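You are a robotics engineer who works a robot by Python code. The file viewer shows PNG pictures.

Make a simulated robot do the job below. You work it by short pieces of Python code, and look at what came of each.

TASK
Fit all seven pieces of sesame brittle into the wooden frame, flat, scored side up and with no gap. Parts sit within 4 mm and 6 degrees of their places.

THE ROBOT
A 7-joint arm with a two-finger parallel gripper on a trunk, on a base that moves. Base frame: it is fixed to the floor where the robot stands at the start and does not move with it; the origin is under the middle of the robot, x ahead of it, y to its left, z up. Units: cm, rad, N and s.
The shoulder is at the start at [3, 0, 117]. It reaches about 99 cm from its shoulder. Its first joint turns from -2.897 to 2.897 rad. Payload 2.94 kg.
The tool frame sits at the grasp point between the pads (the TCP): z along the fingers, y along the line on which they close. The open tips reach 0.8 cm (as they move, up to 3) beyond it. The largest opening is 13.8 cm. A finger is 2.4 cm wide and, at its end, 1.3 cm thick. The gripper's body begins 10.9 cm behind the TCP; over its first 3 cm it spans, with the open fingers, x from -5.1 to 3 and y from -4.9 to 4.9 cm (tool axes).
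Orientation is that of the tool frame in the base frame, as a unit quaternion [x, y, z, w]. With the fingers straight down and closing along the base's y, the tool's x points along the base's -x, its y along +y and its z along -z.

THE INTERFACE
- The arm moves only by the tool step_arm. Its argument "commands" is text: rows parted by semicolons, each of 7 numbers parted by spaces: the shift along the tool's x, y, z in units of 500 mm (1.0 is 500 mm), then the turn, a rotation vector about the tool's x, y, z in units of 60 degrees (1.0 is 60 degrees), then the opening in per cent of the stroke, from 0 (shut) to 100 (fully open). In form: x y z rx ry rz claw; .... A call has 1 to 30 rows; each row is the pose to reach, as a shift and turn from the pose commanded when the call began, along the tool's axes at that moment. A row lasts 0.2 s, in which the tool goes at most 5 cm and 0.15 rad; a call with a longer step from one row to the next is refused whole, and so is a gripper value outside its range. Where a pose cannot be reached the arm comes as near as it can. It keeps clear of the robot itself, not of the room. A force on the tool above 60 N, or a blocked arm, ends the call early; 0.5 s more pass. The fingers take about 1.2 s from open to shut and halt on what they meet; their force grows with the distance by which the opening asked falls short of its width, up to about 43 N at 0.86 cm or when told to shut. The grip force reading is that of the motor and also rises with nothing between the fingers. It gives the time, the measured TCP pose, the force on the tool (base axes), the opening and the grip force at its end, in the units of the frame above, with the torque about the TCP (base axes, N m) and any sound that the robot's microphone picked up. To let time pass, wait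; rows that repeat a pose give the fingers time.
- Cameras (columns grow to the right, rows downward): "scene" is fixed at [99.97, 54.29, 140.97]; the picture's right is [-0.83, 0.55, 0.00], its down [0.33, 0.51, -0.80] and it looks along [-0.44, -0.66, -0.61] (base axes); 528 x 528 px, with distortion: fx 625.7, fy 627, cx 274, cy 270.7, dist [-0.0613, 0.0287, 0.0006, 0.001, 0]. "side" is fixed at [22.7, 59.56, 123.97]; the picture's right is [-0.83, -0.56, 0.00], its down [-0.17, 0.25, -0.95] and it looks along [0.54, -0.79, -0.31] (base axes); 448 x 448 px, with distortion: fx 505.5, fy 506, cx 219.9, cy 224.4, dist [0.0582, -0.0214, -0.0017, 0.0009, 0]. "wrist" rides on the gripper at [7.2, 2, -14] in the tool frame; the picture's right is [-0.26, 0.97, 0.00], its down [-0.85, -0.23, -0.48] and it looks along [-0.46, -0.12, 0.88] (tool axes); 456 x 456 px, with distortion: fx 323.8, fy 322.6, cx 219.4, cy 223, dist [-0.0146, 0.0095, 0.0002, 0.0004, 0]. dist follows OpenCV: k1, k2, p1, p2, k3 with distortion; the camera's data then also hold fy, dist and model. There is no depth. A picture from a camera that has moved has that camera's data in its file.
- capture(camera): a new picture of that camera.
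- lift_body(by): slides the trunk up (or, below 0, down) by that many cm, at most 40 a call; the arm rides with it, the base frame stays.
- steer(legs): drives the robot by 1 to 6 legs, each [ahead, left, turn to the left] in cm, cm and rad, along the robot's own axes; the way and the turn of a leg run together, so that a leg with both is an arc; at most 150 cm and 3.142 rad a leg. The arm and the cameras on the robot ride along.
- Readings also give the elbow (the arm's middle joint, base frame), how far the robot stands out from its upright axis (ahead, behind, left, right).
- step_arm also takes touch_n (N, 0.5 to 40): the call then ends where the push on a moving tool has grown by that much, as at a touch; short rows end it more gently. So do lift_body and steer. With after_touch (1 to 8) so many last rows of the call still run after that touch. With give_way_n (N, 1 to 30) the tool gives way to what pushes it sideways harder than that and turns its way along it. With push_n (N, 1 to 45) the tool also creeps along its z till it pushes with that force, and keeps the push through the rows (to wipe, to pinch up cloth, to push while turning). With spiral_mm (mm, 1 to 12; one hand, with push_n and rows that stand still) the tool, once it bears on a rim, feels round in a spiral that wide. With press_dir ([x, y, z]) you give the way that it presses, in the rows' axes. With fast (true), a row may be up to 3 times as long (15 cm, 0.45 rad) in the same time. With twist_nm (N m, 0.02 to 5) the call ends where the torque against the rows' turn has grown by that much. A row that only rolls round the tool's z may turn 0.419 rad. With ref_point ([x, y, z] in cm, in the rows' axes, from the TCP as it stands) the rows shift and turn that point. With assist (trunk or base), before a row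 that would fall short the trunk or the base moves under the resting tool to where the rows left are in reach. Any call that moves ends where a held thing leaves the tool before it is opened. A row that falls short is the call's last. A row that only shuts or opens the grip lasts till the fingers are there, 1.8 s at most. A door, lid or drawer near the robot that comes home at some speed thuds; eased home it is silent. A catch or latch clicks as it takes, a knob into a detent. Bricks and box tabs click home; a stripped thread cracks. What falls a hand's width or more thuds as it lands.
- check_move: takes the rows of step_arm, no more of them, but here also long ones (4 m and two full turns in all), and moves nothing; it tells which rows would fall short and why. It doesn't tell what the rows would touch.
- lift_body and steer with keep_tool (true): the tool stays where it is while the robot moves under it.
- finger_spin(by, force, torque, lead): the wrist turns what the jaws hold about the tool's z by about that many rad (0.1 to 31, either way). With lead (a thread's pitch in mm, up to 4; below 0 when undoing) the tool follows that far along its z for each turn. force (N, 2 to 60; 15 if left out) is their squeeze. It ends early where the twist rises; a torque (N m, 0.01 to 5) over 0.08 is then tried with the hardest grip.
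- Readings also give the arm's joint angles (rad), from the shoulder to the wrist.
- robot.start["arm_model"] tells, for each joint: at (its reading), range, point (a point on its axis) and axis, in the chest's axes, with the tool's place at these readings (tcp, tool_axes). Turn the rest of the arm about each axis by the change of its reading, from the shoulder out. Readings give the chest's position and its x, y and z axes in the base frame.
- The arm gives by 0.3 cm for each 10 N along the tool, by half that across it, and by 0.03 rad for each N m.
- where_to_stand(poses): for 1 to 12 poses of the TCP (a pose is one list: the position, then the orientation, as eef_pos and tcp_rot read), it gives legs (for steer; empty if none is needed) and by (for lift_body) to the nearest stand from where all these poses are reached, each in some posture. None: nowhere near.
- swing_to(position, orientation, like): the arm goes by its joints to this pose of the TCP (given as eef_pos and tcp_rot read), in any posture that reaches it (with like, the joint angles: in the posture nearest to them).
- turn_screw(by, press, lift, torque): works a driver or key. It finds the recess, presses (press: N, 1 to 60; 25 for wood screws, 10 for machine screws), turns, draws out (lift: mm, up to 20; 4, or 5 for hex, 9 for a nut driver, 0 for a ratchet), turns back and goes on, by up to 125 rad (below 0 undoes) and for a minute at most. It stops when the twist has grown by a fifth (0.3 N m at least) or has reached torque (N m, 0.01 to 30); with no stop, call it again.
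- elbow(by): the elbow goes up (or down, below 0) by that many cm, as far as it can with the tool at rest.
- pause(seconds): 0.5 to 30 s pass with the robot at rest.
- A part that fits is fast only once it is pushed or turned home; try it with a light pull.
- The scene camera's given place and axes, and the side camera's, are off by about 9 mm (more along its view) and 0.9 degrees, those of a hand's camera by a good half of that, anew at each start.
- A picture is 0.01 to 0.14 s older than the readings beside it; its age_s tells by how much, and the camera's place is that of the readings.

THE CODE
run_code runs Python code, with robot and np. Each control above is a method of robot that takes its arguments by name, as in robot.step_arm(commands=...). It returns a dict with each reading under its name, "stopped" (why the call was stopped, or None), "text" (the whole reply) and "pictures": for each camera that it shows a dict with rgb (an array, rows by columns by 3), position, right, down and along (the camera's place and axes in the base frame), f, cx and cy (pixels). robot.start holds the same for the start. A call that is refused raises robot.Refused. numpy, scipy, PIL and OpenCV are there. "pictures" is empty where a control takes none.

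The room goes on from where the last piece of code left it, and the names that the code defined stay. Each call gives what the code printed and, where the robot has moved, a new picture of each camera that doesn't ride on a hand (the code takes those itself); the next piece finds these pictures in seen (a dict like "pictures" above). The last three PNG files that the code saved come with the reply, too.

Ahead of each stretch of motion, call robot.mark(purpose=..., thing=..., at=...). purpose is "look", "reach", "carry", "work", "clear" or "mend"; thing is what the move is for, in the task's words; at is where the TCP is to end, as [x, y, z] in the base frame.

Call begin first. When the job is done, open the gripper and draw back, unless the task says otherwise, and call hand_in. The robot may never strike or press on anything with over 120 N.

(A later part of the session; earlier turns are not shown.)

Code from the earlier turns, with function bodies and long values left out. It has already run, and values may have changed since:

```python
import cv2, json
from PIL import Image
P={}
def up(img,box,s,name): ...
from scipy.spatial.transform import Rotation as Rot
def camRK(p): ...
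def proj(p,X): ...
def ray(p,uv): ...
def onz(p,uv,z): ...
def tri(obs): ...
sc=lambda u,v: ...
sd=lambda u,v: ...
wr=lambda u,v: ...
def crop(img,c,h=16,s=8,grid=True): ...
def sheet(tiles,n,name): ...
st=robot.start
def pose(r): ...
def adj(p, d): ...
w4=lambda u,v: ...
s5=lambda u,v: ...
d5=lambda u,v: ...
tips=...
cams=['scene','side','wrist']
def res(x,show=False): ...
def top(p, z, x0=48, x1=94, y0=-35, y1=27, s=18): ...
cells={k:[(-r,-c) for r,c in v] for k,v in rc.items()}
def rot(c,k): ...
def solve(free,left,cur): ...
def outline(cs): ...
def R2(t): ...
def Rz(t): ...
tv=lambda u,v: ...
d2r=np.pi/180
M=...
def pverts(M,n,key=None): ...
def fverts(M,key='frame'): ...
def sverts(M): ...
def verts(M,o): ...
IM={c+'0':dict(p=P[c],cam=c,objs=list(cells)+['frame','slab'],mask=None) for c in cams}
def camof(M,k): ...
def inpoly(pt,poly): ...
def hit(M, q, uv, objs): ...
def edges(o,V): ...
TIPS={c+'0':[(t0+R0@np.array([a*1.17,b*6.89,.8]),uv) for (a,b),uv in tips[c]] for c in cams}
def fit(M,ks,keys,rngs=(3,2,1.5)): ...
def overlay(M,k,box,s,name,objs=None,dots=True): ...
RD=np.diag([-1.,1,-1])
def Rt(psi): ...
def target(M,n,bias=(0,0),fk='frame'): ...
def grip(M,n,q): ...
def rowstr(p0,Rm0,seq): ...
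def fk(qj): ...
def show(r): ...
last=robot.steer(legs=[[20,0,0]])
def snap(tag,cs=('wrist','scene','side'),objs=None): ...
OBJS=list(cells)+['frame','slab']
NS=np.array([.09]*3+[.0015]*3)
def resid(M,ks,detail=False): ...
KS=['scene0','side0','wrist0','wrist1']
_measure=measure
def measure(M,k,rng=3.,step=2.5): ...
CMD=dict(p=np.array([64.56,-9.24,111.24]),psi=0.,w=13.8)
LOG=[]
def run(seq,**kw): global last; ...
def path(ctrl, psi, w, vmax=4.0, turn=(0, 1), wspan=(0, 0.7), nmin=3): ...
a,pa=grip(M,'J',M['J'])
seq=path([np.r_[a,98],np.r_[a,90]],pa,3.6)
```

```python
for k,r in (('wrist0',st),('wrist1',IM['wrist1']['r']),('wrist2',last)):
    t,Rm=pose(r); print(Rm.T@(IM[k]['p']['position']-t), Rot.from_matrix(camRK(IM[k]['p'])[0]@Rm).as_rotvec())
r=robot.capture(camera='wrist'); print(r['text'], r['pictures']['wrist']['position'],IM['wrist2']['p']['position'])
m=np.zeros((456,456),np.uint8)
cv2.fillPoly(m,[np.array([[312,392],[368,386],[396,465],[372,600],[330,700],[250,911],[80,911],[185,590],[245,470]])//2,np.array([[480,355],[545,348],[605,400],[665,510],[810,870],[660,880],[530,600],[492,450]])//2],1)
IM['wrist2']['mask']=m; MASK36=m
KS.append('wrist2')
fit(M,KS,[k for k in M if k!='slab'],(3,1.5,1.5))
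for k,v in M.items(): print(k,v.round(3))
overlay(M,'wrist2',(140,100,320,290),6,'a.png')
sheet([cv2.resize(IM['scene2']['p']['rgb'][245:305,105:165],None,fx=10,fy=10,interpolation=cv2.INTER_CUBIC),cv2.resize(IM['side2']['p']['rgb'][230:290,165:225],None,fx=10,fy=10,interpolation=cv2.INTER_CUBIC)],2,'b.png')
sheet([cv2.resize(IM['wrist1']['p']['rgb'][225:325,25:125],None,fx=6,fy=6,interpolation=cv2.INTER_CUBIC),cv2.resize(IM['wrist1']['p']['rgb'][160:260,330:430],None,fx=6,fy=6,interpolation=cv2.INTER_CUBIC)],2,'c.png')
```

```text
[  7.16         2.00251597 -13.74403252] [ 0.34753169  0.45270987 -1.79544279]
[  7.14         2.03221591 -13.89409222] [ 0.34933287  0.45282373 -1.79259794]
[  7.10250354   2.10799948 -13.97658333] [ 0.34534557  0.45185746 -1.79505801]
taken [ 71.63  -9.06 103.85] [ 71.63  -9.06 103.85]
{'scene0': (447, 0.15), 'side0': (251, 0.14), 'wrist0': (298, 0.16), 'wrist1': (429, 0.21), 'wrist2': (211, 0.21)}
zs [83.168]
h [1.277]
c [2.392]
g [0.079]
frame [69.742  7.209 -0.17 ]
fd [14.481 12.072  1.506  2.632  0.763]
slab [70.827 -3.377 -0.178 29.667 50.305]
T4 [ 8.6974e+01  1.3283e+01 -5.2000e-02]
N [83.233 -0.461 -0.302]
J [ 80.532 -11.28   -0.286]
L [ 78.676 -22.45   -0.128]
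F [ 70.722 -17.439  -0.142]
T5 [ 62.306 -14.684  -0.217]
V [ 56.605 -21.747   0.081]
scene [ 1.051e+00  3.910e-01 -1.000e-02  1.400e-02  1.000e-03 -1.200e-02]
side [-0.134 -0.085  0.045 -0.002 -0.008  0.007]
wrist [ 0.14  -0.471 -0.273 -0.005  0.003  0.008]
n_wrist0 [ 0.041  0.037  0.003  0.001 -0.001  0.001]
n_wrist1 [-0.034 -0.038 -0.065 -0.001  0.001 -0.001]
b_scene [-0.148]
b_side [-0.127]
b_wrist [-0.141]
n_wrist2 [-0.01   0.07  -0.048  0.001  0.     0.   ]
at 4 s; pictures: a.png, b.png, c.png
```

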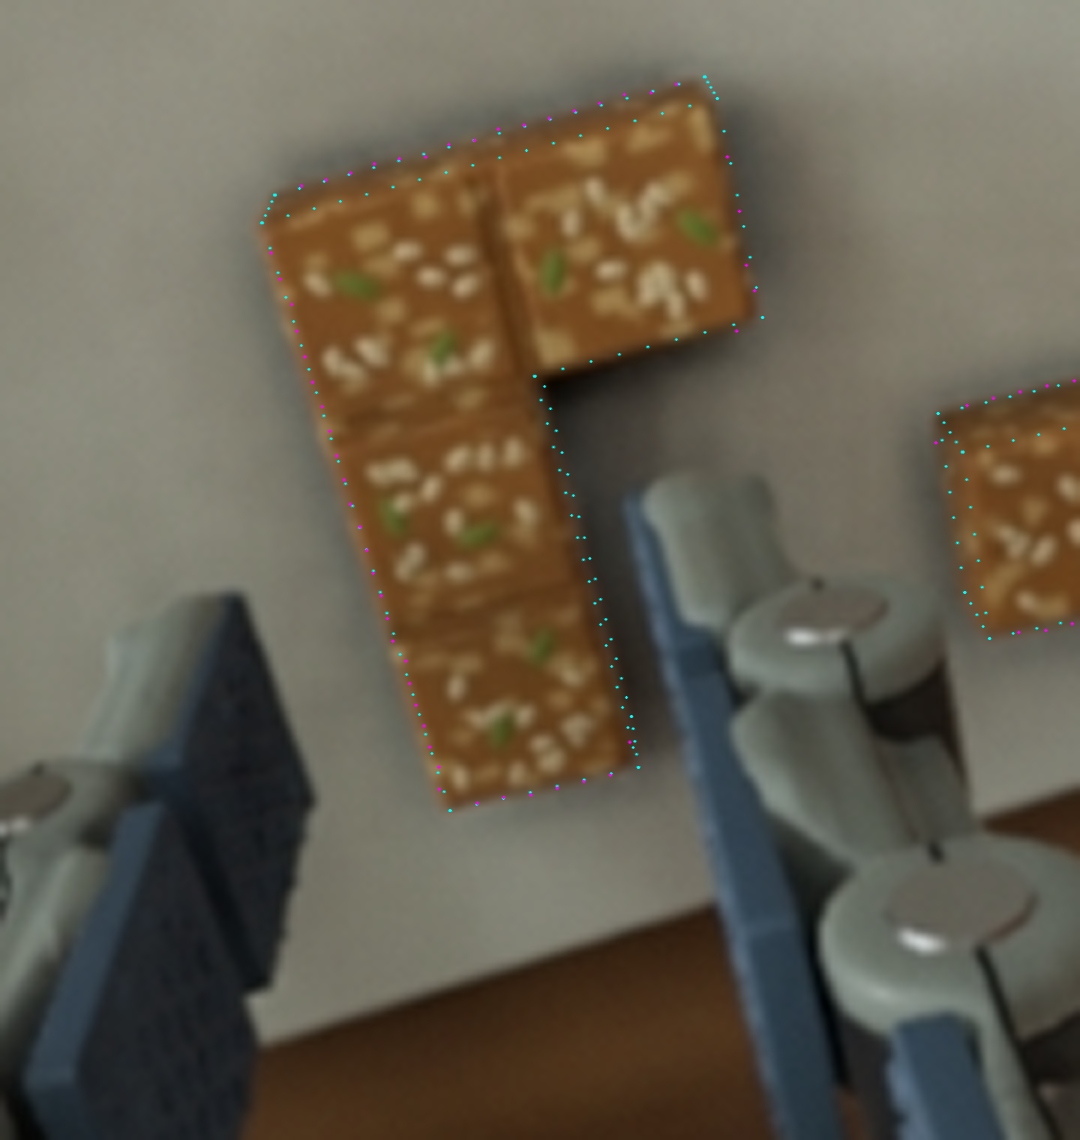

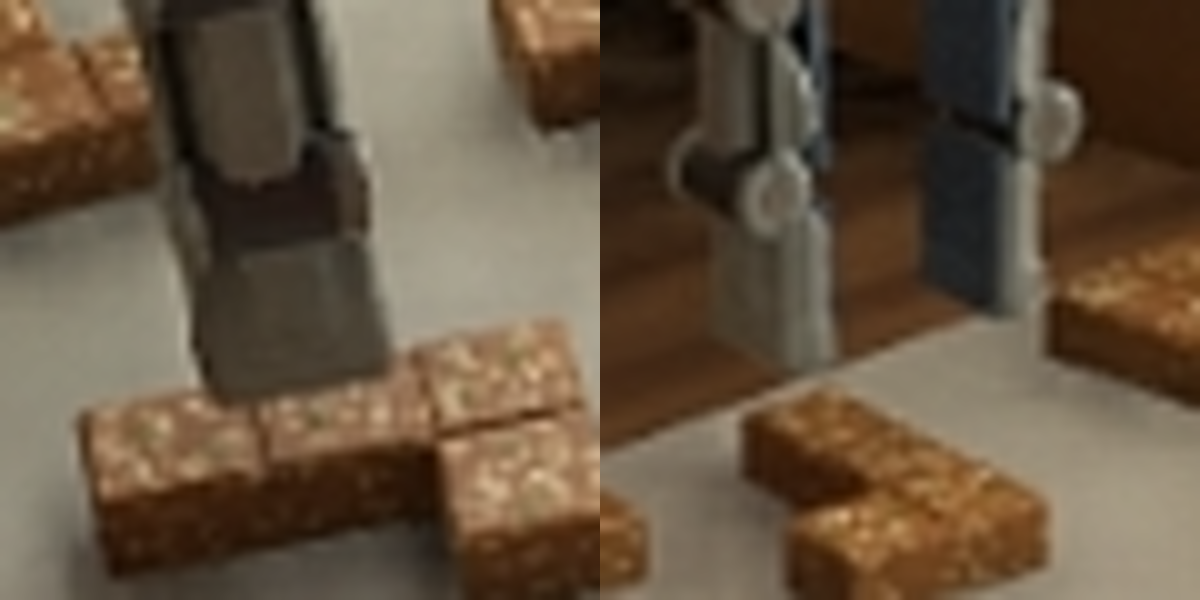

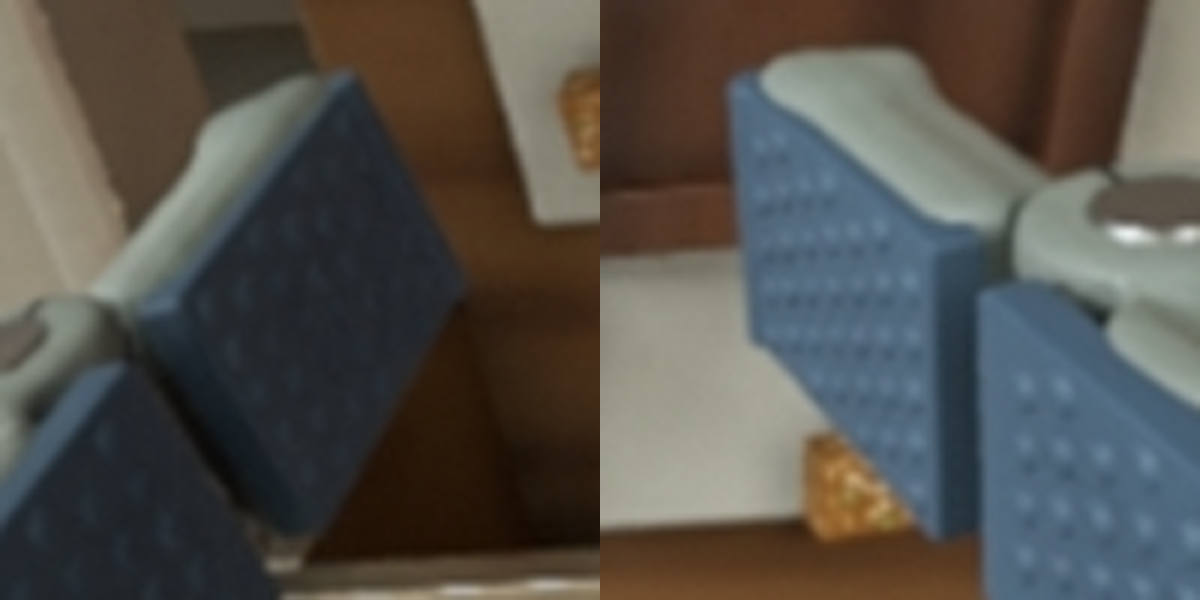

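```python
Rm_=Rot.from_rotvec([0.3474,0.45246,-1.7944]).as_matrix()
CT=dict(P['wrist']); CT.update(position=np.array([7.16,2.03,-13.88]),right=Rm_[0],down=Rm_[1],along=Rm_[2])
def mount(M): return adj(CT,M['wrist'])
def toolpose(M,k):
    q=camof(M,k); c=mount(M)
    Rm=camRK(q)[0].T@camRK(c)[0]
    return q['position']-Rm@c['position'],Rm
cz=lambda x0,y0,s,u,v:np.array([x0+(u+.5)/s-.5,y0+(v+.5)/s-.5])
M['tip']=np.array([1.17,.8,2.9,0.])  # half width, reach open, reach at 3.64, pad offset
FO=[('wrist1',1,-1,13.78,1,cz(25,225,6,355,72)),('wrist1',-1,-1,13.78,1,cz(25,225,6,468,290)),('wrist1',1,1,13.78,1,cz(330,160,6,130,78)),('wrist1',-1,1,13.78,1,cz(330,160,6,151,340)),
('wrist2',1,-1,3.64,2,cz(140,100,6,241,593)),('wrist2',-1,-1,3.64,2,cz(140,100,6,315,800)),('wrist2',1,1,3.64,2,cz(140,100,6,624,497)),
('side2',-1,-1,3.64,2,cz(165,230,10,320,280)),('side2',1,-1,3.64,2,cz(165,230,10,390,316)),
('side0',-1,-1,13.78,1,d5(937,439)),('side0',1,-1,13.78,1,d5(1017,447)),('scene0',-1,-1,13.78,1,s5(90,262)),('scene0',1,-1,13.78,1,s5(159,248))]
TIPS={}
IM['wrist0']['r']=st
_resid=resid
def fres(M):
    ex=[]
    for k,a,b,w,i,uv in FO:
        X=np.array([a*M['tip'][0],b*(w/2+M['tip'][3]),M['tip'][i]])
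        if k.startswith('wrist'): ex.append(proj(mount(M),X)[0]-uv)
        else:
            t,Rm=toolpose(M,'wrist'+k[len(IM[k]['cam']):]); ex.append(proj(camof(M,k),t+Rm@X)[0]-uv)
    return np.array(ex)
def resid(M,ks,detail=False):
    r=_resid(M,ks,detail)
    if detail: return r
    ex=list(fres(M).ravel()/.5)+[(M['tip'][1]-.8)/.05,M['tip'][3]/.05]
    for k in ks:
        if k.startswith('wrist'):
            t,Rm=toolpose(M,k); t1,R1=pose(IM[k]['r']); ex+=list((t-t1)/.09)+list(Rot.from_matrix(Rm@R1.T).as_rotvec()/.002)
    return np.r_[r,ex]
fit(M,KS,[k for k in M if k!='slab'],(1.5,1.5))
for k,v in M.items(): print(k,v.round(3))
print(fres(M).round(2))
for k in ('wrist0','wrist1','wrist2'):
    t,Rm=toolpose(M,k); print(k,t.round(2),Rot.from_matrix(Rm@RD.T).as_rotvec().round(4))
print(CMD,grip(M,'J',M['J']))
```

```text
{'scene0': (446, 0.16), 'side0': (252, 0.14), 'wrist0': (296, 0.16), 'wrist1': (427, 0.21), 'wrist2': (211, 0.21)}
zs [83.073]
h [1.275]
c [2.392]
g [0.08]
frame [69.701  7.192 -0.171]
fd [14.484 12.08   1.504  2.633  0.768]
slab [70.827 -3.377 -0.178 29.667 50.305]
T4 [ 8.6944e+01  1.3262e+01 -5.2000e-02]
N [83.192 -0.49  -0.302]
J [ 80.482 -11.312  -0.286]
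L [ 78.617 -22.481  -0.128]
F [ 70.664 -17.464  -0.143]
T5 [ 62.246 -14.708  -0.218]
V [ 56.535 -21.77    0.08 ]
scene [ 0.994  0.468  0.029  0.013 -0.    -0.013]
side [-0.373  0.007  0.183 -0.002 -0.011  0.008]
wrist [ 0.092 -0.533 -0.249 -0.005  0.002  0.007]
n_wrist0 [ 0.031 -0.009  0.021  0.001 -0.001  0.001]
n_wrist1 [-0.033 -0.053 -0.039 -0.001  0.001 -0.001]
b_scene [-0.16]
b_side [-0.093]
b_wrist [-0.152]
n_wrist2 [-0.03   0.052 -0.01   0.001  0.     0.   ]
tip [1.195 0.79  2.915 0.034]
[[-0.03  0.27]
 [ 0.21 -0.65]
 [-0.11  0.13]
 [-0.17 -0.13]
 [-0.09 -0.33]
 [ 0.1   0.54]
 [ 0.22 -0.13]
 [ 0.15  0.19]
 [ 0.56  0.15]
 [-0.54 -0.2 ]
 [-0.23 -0.09]
 [ 0.38 -0.19]
 [-0.12 -0.58]]
wrist0 [ 44.54  -9.29 111.21] [-0.0013 -0.0009  0.0003]
wrist1 [ 64.49  -9.27 111.2 ] [-0.0021  0.0001  0.0004]
wrist2 [ 77.89 -13.1   89.99] [-0.0007  0.003  -0.2894]
{'p': array([ 77.88805915, -13.00637633,  90.        ]), 'psi': -0.28571811209951825, 'w': 3.6} (array([ 77.80918513, -13.01874213]), np.float64(-0.2864219343559389))
at 4 s; pictures: none, as the robot has not moved
```

```python
def tipz(w): return 3.0-5.2+np.sqrt(5.2**2-((w-5.35)/2)**2)
print([round(tipz(w),2) for w in (2.25,3.0,3.64,4.65,7.05,8.2,13.78)])
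a,pa=grip(M,'J',M['J'])
OFF=np.array([-.02,-.07,-.02])  # true minus commanded
g=np.r_[a,M['zs'][0]+.42+tipz(2.25)]-OFF
seq=path([g],pa+.002,3.6,vmax=2.0)
seq+=[(g,pa+.002,3.6),(g,pa+.002,1.8)]
run(seq); snap('3')
print(last['text'])
overlay(M,'wrist3',(100,100,360,360),4,'a.png')
sheet([cv2.resize(IM['scene3']['p']['rgb'][255:315,110:170],None,fx=10,fy=10,interpolation=cv2.INTER_CUBIC),cv2.resize(IM['side3']['p']['rgb'][240:300,165:225],None,fx=10,fy=10,interpolation=cv2.INTER_CUBIC)],2,'b.png')
```

```text
[np.float64(2.76), np.float64(2.87), np.float64(2.93), np.float64(2.99), np.float64(2.93), np.float64(2.8), np.float64(0.85)]
t 5.6 stopped None cmd [ 77.83 -12.95  86.28] -16.3 err [-0.04  0.09 -0.03] [ 0.0006  0.004  -0.0025] F [0.7, -0.1, -0.1] w 1.73 gf 0.0 q [0.08, 0.906, -0.223, 1.506, 0.257, 0.761, -0.119] []
time: 5.6
eef_pos: [77.79, -12.86, 86.25]
tcp_rot: [0.143, 0.99, 0.0, -0.002]
wrist_force: [0.7, -0.1, -0.1]
mean force: [0.04, 0.04, -0.22]
torque: [-0.01, -0.03, 0.0]
grip_width: 1.73
grasp_force: 0.0
joint angles: [0.08, 0.906, -0.223, 1.506, 0.257, 0.761, -0.119]
elbow: [53.48, -3.0, 136.89]
joints allow a turn about the tool's z of: [3.665, -3.665]
trunk travel left (down, up): [-39.0, 6.4]
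robot x, y, heading: [20.02, 0.26, 0.002]
stands out: [63.2, 28.3, 28.3, 28.3]
chest position: [20.1, -0.02, 116.95]
chest axes: [[1.0, 0.0, 0.0], [0.0, 1.0, 0.0], [0.0, 0.0, 1.0]]
at 6 s; pictures: scene, side, a.png, b.png
```

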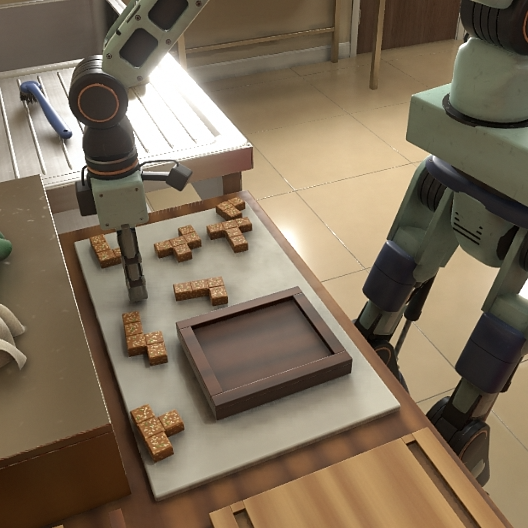

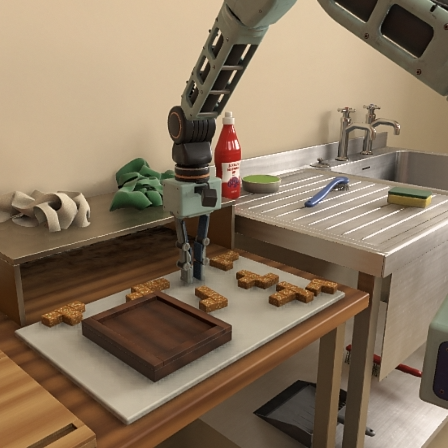

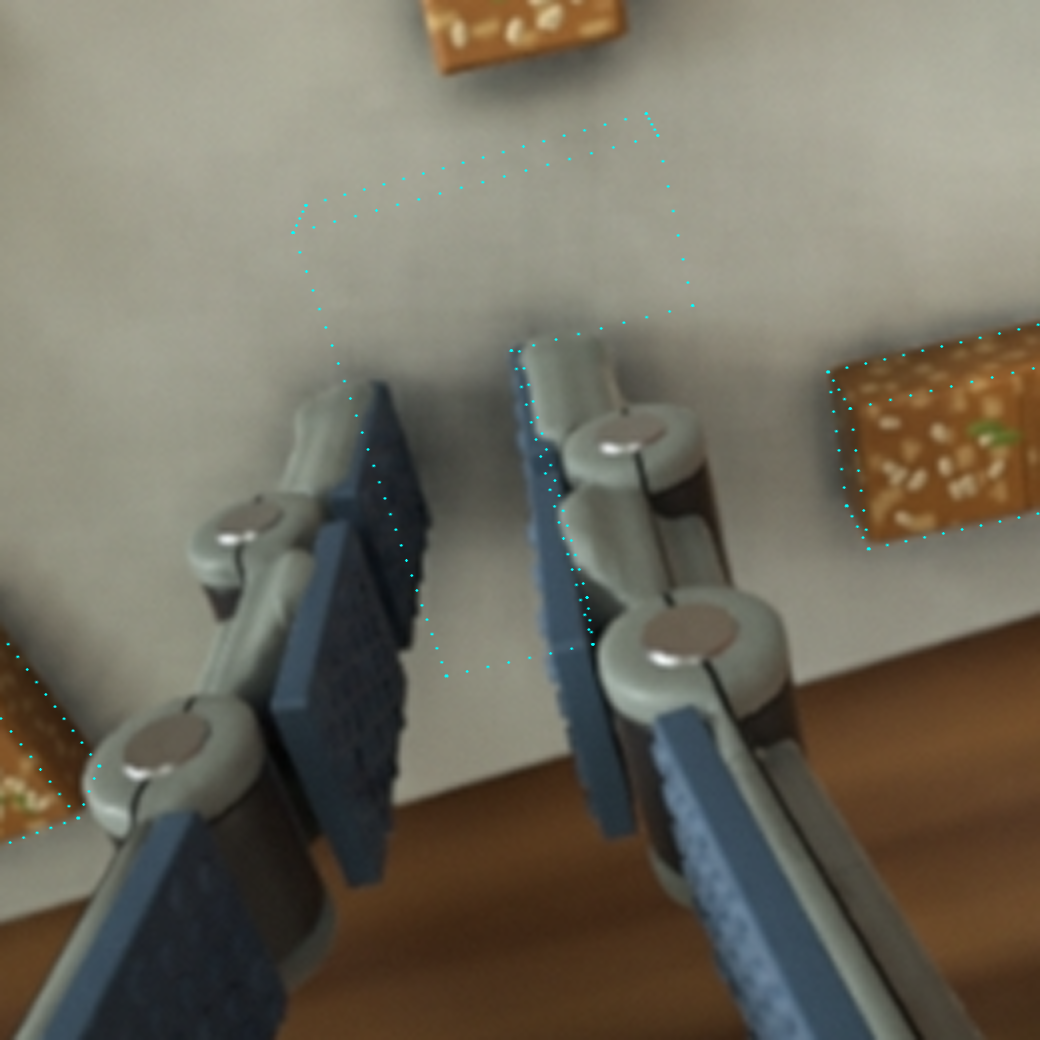

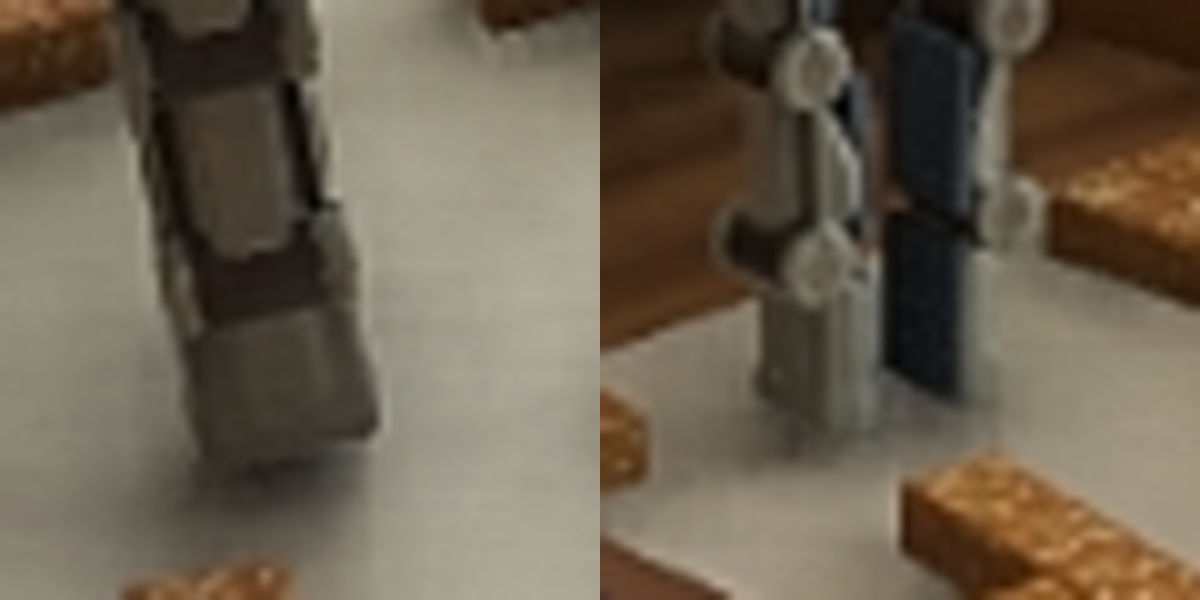

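```python
q=camof(M,'scene3')
# far top corners of the long bar, old and new
V=pverts(M,'J'); print(proj(q,V[:6]).round(1))
d=np.abs(IM['scene3']['p']['rgb'].astype(float)-IM['scene1']['p']['rgb']).sum(2)
Image.fromarray(cv2.resize(np.clip(d*2,0,255).astype(np.uint8)[180:510,60:410],None,fx=2,fy=2)).save('c.png')
im=top(q,M['zs'][0]+M['h'][0]); Image.fromarray(im).save('a.png')
up(IM['wrist3']['p']['rgb'],(0,0,456,456),2,'b.png')
```

```text
[[160.8 276.4]
 [112.  286.1]
 [113.7 295.7]
 [147.7 288.9]
 [150.3 299.4]
 [166.3 296.1]]
at 6 s; pictures: c.png, a.png, b.png
```

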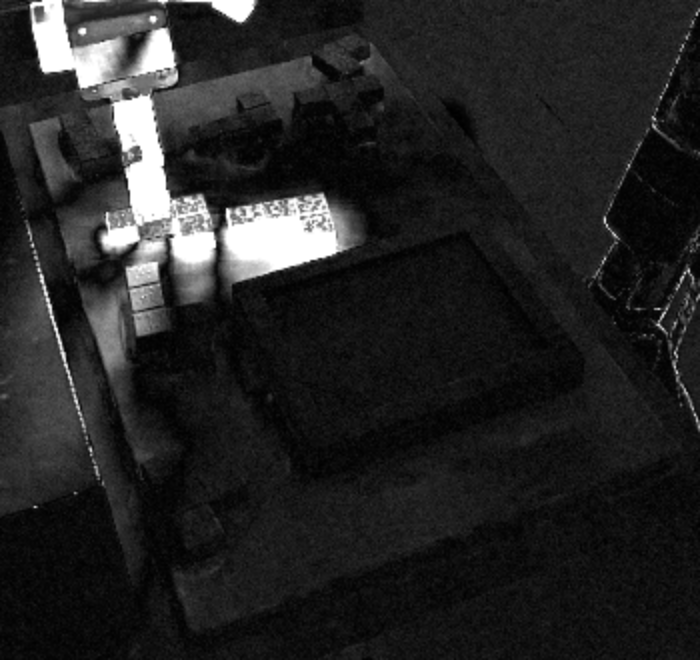

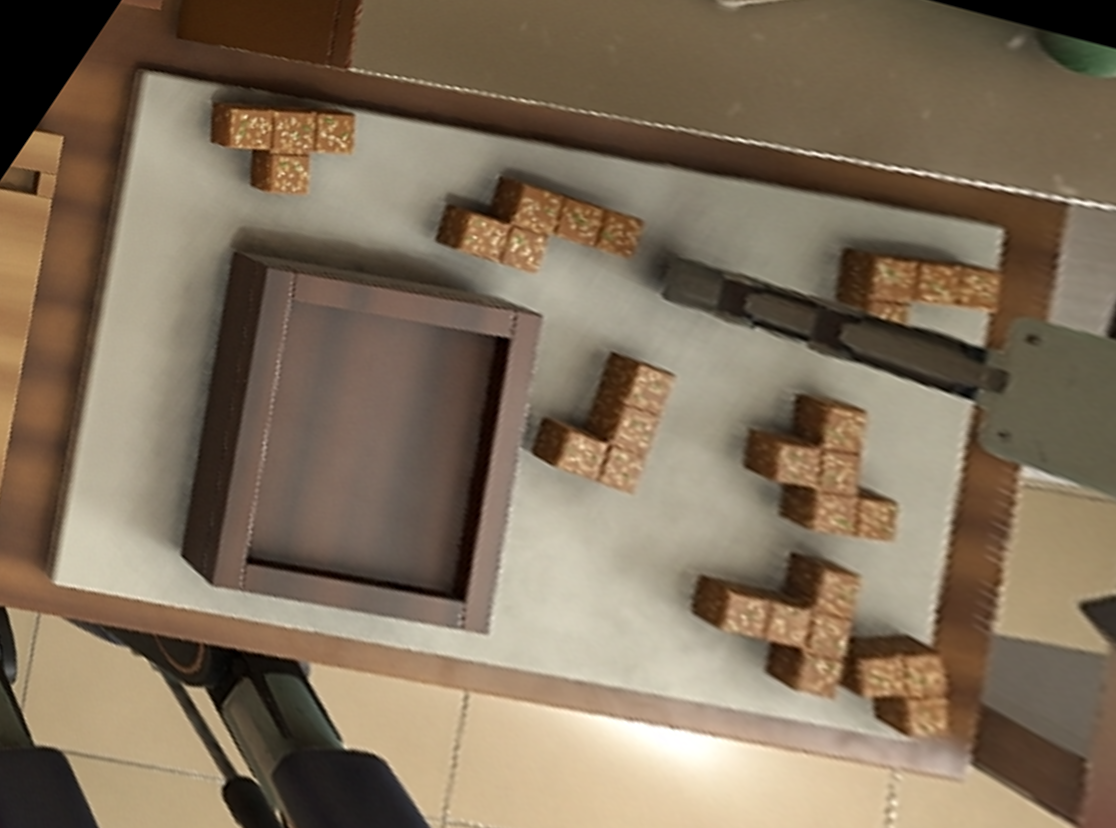

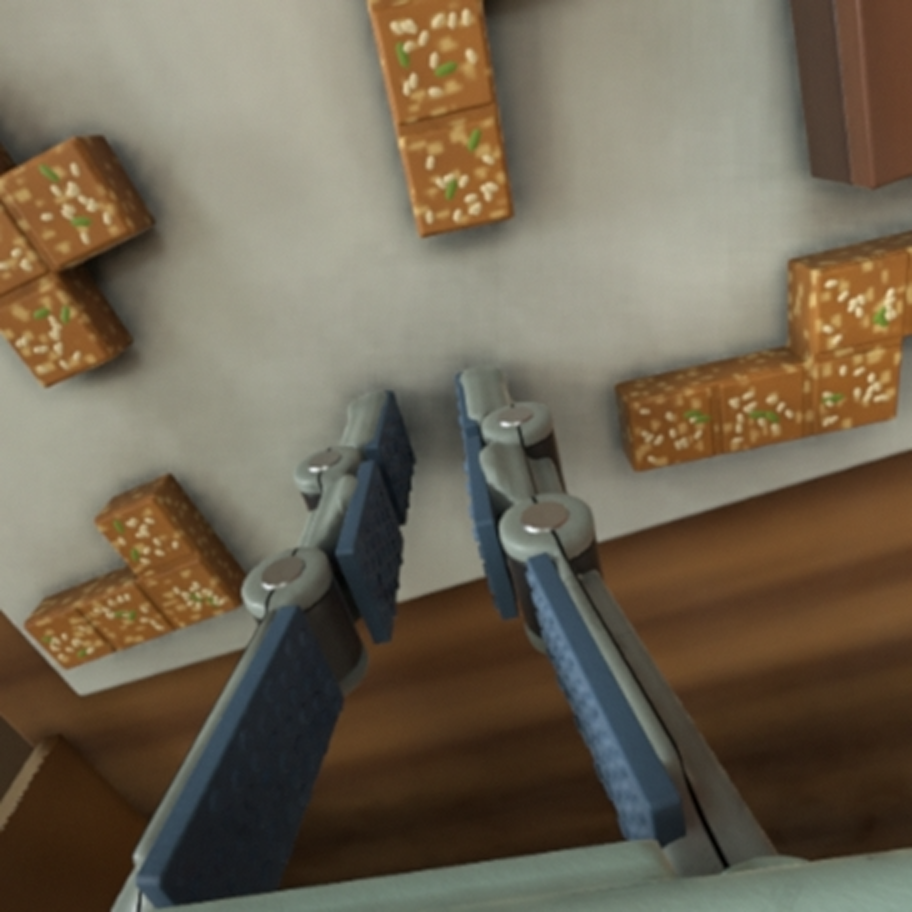

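```python
def fboxes(w,body=False):
    B=[];tz=tipz(w);y0=w/2
    for s_ in (1,-1):
        B.append([(x,s_*y,z) for x in(-1.25,1.25) for y in(y0,y0+1.4) for z in(tz,tz-3.2)])
        B.append([(x,s_*y,z) for x in(-1.45,1.45) for y in(y0,y0+2.1) for z in(tz-2.9,tz-8.3)])
        B.append([(x,s_*y,z) for x in(-1.3,1.3) for y,z in((y0,tz-8),(y0+2,tz-8),(2.5,-10.5),(4.8,-10.5))])
    if body: B.append([(x,y,z) for x in(-5.3,3.3) for y in(-5,5) for z in(-10.7,-19)]);B.append([(x,y,z) for x in(3,11) for y in(0,4.5) for z in(-12.5,-19)]);B.append([(x,y,z) for x in(-5,5) for y in(-5,5) for z in(-19,-33)])
    return [np.array(b,float) for b in B]
def automask(k):
    I=IM[k]; w=I['r']['grip_width']; H=I['p']['rgb'].shape[0]; m=np.zeros((H,H),np.uint8); t,Rm=pose(I['r'])
    for b in fboxes(w,I['cam']!='wrist'):
        uv=proj(mount(M),b) if I['cam']=='wrist' else proj(camof(M,k),t+b@Rm.T)
        cv2.fillConvexPoly(m,cv2.convexHull(uv.round().astype(np.int32)),1)
    I['mask']=cv2.dilate(m,np.ones((7,7),np.uint8))
def snap(tag,cs=('wrist','scene','side'),objs=None):
    for c in cs:
        r=robot.capture(camera=c)
        IM[c+tag]=dict(p=r['pictures'][c],cam=c,objs=list(objs or OBJS),mask=None,r=last,cmd=dict(CMD))
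        if c=='wrist': M['n_'+c+tag]=np.zeros(6)
        automask(c+tag)
M['J_b']=M['J']+[-7.15,4.6,-.06]
OBJS[OBJS.index('J')]='J_b'
for c in cams: IM[c+'3']['objs']=list(OBJS); automask(c+'3')
fit(M,['scene3','side3','wrist3'],['J_b','n_wrist3'],(5,3,2))
KS+=['wrist3','scene3','side3']
M['tip']=np.r_[M['tip'],2.7]
FO+=[('wrist3',1,-1,1.73,4,cz(100,100,4,386,381)),('wrist3',-1,-1,1.73,4,cz(100,100,4,431,520)),('wrist3',1,1,1.73,4,cz(100,100,4,511,349)),('side3',-1,-1,1.73,4,cz(165,240,10,284,363)),('side3',1,-1,1.73,4,cz(165,240,10,352,403))]
fit(M,KS,[k for k in M if k!='slab'],(2,1.5))
for k,v in M.items(): print(k,v.round(3))
for k in ('wrist2','wrist3'):
    t,Rm=toolpose(M,k); print(k,t.round(2),Rot.from_matrix(Rm@RD.T).as_rotvec().round(4))
print(CMD,tipz(1.73))
overlay(M,'wrist3',(0,0,456,456),2,'a.png');overlay(M,'scene3',(100,230,280,380),5,'b.png')
```

```text
{'scene3': (403, 0.18), 'side3': (219, 0.16), 'wrist3': (221, 0.22)}
{'scene0': (447, 0.15), 'side0': (254, 0.15), 'wrist0': (297, 0.16), 'wrist1': (427, 0.22), 'wrist2': (208, 0.19), 'wrist3': (215, 0.18), 'scene3': (427, 0.16), 'side3': (249, 0.15)}
zs [83.041]
h [1.305]
c [2.403]
g [0.098]
frame [69.712  7.223 -0.17 ]
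fd [14.5   12.085  1.498  2.639  0.77 ]
slab [70.827 -3.377 -0.178 29.667 50.305]
T4 [ 8.6950e+01  1.3321e+01 -5.2000e-02]
N [83.201 -0.467 -0.303]
J [ 80.512 -11.292  -0.287]
L [ 78.643 -22.462  -0.128]
F [ 70.691 -17.444  -0.143]
T5 [ 62.272 -14.677  -0.217]
V [ 56.548 -21.75    0.078]
scene [ 1.125e+00  5.150e-01  1.800e-02  1.300e-02  1.000e-03 -1.300e-02]
side [-0.361  0.064  0.094 -0.003 -0.01   0.008]
wrist [ 0.083 -0.538 -0.25  -0.004  0.002  0.008]
n_wrist0 [ 0.037 -0.033  0.031  0.    -0.001  0.001]
n_wrist1 [-0.014 -0.061 -0.04  -0.002  0.001 -0.001]
b_scene [-0.162]
b_side [-0.122]
b_wrist [-0.181]
n_wrist2 [ 0.     0.042 -0.009  0.001  0.     0.   ]
tip [1.187 0.789 2.91  0.034 2.853]
n_wrist3 [-0.044  0.043 -0.012  0.    -0.001  0.001]
J_b [73.379 -6.739 -0.343]
wrist2 [ 77.9  -13.07  89.98] [-0.0008  0.0031 -0.2893]
wrist3 [ 77.82 -12.93  86.28] [-0.0008  0.0032 -0.2887]
{'p': array([ 77.82918513, -12.94874213,  86.27688954]), 'psi': np.float64(-0.2844219343559389), 'w': 1.8} 2.6748230737125223
at 6 s; pictures: a.png, b.png
```

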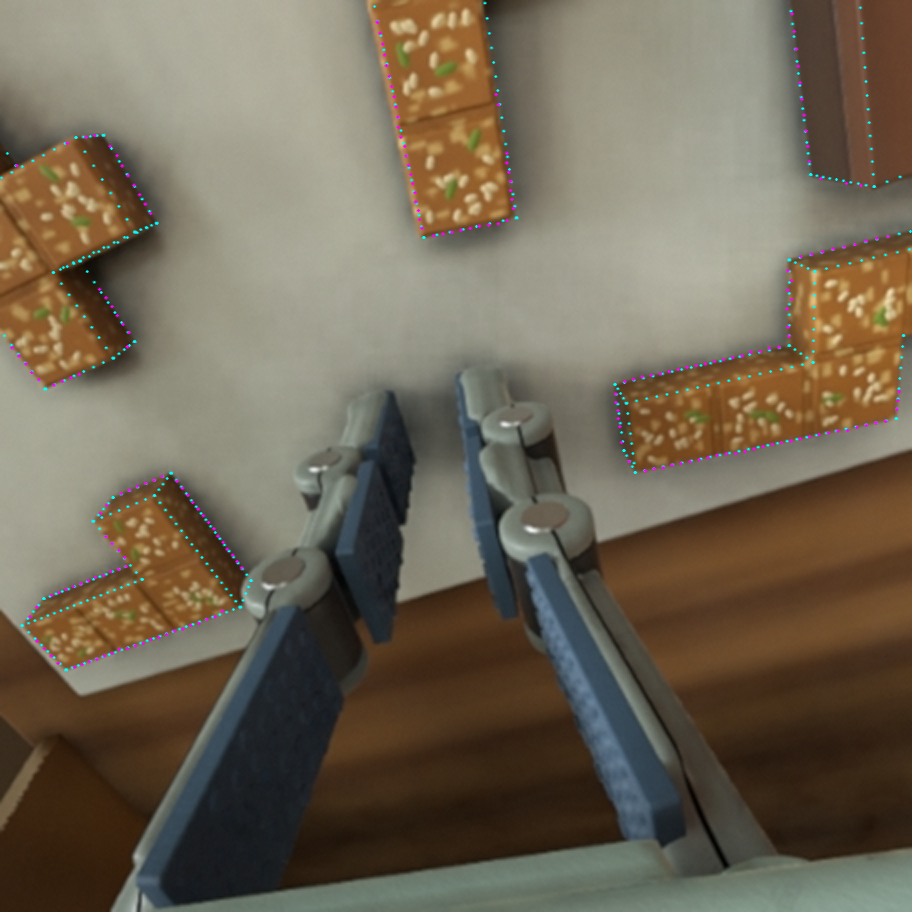

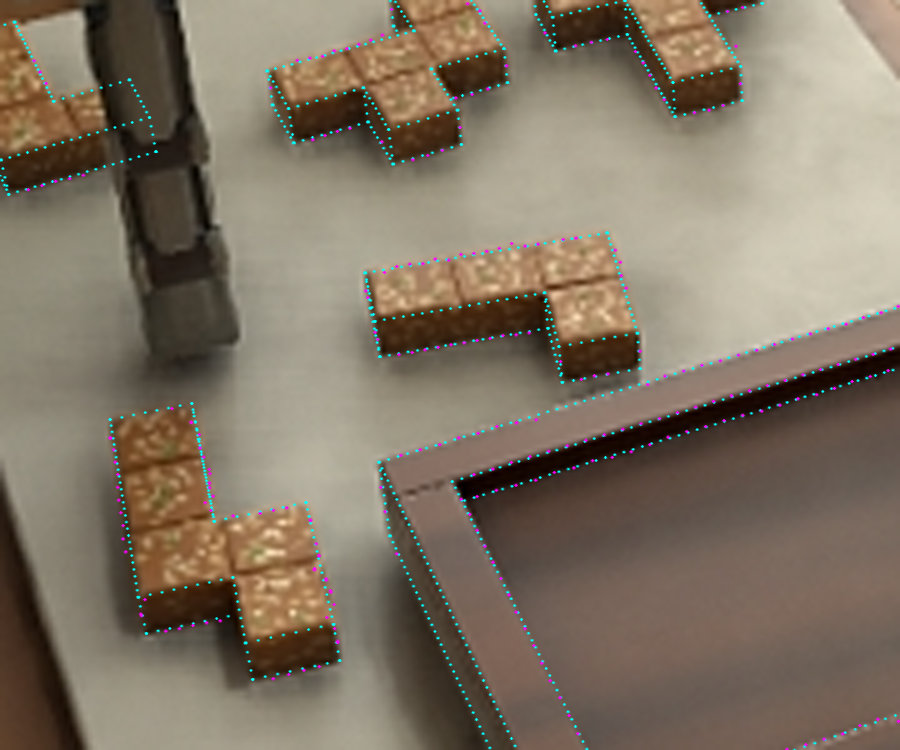

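```python
def tipz(w): return 2.95-6.5+np.sqrt(6.5**2-((w-4.1)/2)**2)
OFF=np.array([0,-.02,-.01]); YO=-.004
a,pa=grip(M,'J',M['J_b'])
g=np.r_[a,M['zs'][0]+.42+tipz(2.2)]-OFF
robot.mark(purpose='mend',thing='J-shaped piece of sesame brittle',at=g.round(2).tolist())
c0=CMD['p']
seq=path([c0+[0,0,4.5],g+[.5,-.3,5],g+[0,0,5],g],pa-YO,3.6,vmax=2.2,wspan=(0,.3),turn=(0,.7))
for s_ in seq: print((s_[0]-g).round(2),round(s_[2],1))
run(seq); snap('4',('wrist',))
overlay(M,'wrist4',(0,0,456,456),2,'a.png')
```

```text
[ 7.14 -4.61  0.73] 1.8
[ 6.48 -4.18  2.15] 2.9
[ 5.11 -3.3   3.35] 3.6
[ 3.5  -2.25  4.05] 3.6
[ 1.8  -1.16  4.2 ] 3.6
[ 0.38 -0.24  3.2 ] 3.6
[ 0.03 -0.02  1.5 ] 3.6
[ 0.   -0.    0.41] 3.6
[0. 0. 0.] 3.6
t 7.8 stopped None cmd [70.6  -8.28 86.35] -19.4 err [-0.13 -0.02  0.01] [-0.0003 -0.002   0.0019] F [0.1, -0.3, 0.7] w 3.62 gf 0.1 q [0.003, 0.747, -0.216, 1.848, 0.276, 0.571, -0.059] []
at 8 s; pictures: scene, side, a.png
```

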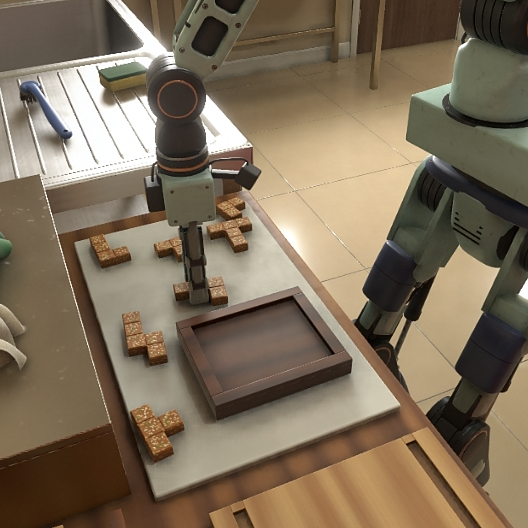

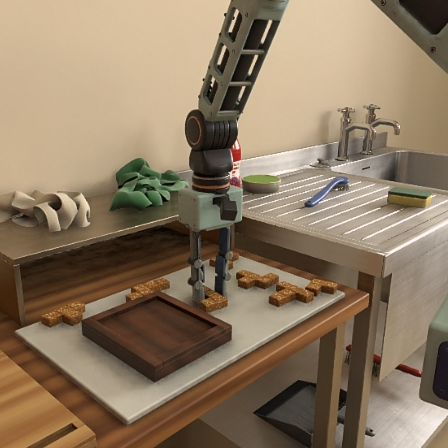

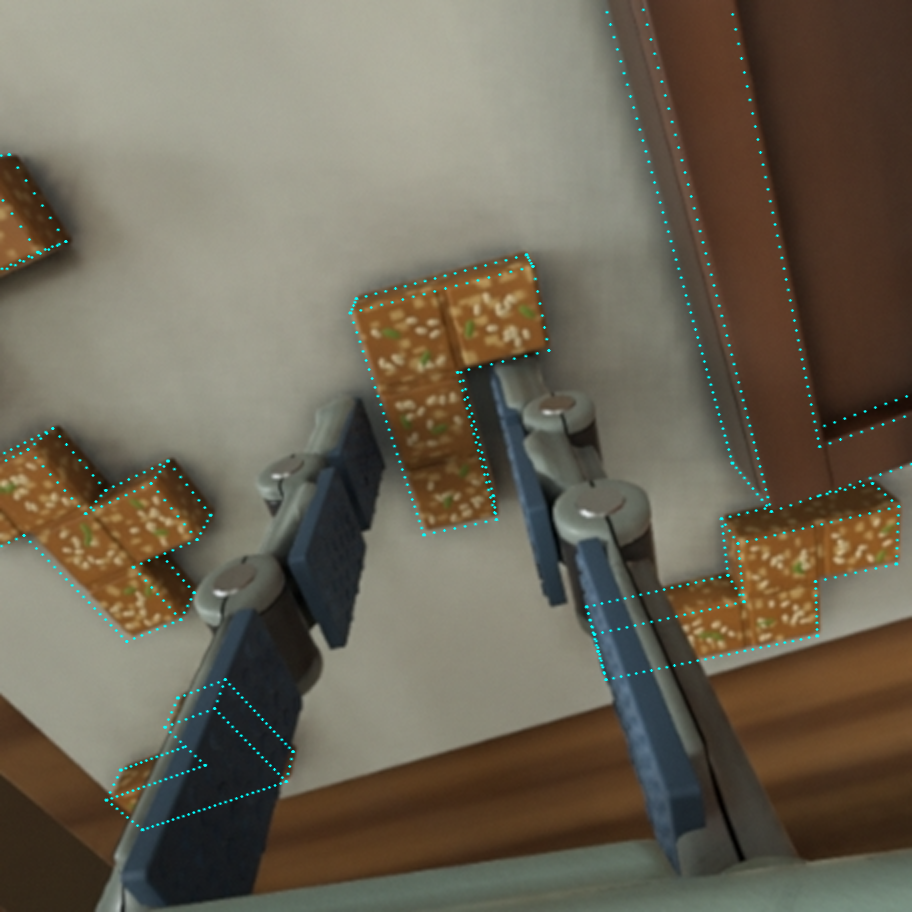

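```python
KS.append('wrist4')
fit(M,['wrist4'],['n_wrist4'],(3,2))
fit(M,KS,[k for k in M if k!='slab'],(1.5,))
t,Rm=toolpose(M,'wrist4'); print((t-CMD['p']).round(2),Rot.from_matrix(Rm@Rt(CMD['psi']).T).as_rotvec().round(4))
for k in ('zs','h','c','g','frame','fd','tip','J_b'): print(k,M[k].round(3))
robot.mark(purpose='reach',thing='J-shaped piece of sesame brittle',at=CMD['p'].round(2).tolist())
run([(CMD['p'],CMD['psi'],1.7)]); snap('5',('wrist',))
GZ=CMD['p'][2]
if last['grip_width']>1.85 and last['grasp_force']>8:
    b,pb=grip(M,'J',target(M,'J'))
    seat=np.r_[b,GZ+M['fd'][3]-M['fd'][4]]
    hov=seat+[0,0,1.3]
    robot.mark(purpose='carry',thing='J-shaped piece of sesame brittle',at=seat.round(2).tolist())
    c0=CMD['p']
    seq=path([c0+[0,0,6],c0+[0,0,8],hov+[0,0,4],hov],pb,1.7,vmax=3,turn=(.15,.85))
    run(seq); snap('6',objs=[o for o in OBJS if o!='J_b'])
    overlay(M,'wrist6',(0,0,456,456),2,'b.png')
overlay(M,'wrist5',(0,0,456,456),2,'a.png')
```

```text
{'wrist4': (206, 0.3)}
{'scene0': (442, 0.16), 'side0': (253, 0.15), 'wrist0': (295, 0.17), 'wrist1': (425, 0.22), 'wrist2': (209, 0.19), 'wrist3': (212, 0.21), 'scene3': (426, 0.16), 'side3': (250, 0.16), 'wrist4': (201, 0.19)}
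[-0.02 -0.06  0.03] [-0.0007 -0.0028  0.0023]
zs [83.006]
h [1.313]
c [2.402]
g [0.095]
frame [69.69   7.244 -0.169]
fd [14.498 12.075  1.509  2.651  0.768]
tip [1.187 0.79  2.913 0.036 2.856]
J_b [73.336 -6.716 -0.339]
t 8.5 stopped None cmd [70.6  -8.28 86.35] -19.4 err [-0.15 -0.02 -0.  ] [-0.0003 -0.002   0.0019] F [-0.3, -0.2, 0.3] w 2.34 gf 24.1 q [0.003, 0.749, -0.216, 1.848, 0.276, 0.571, -0.059] []
t 11.0 stopped None cmd [66.45  7.8  89.53] -9.7 err [-0.01 -0.01  0.09] [0.0023 0.0038 0.0009] F [0.5, -0.7, -0.3] w 2.34 gf 24.2 q [-0.353, 0.607, -0.211, 1.998, 0.232, 0.562, 0.15] []
at 11 s; pictures: scene, side, b.png, a.png
```

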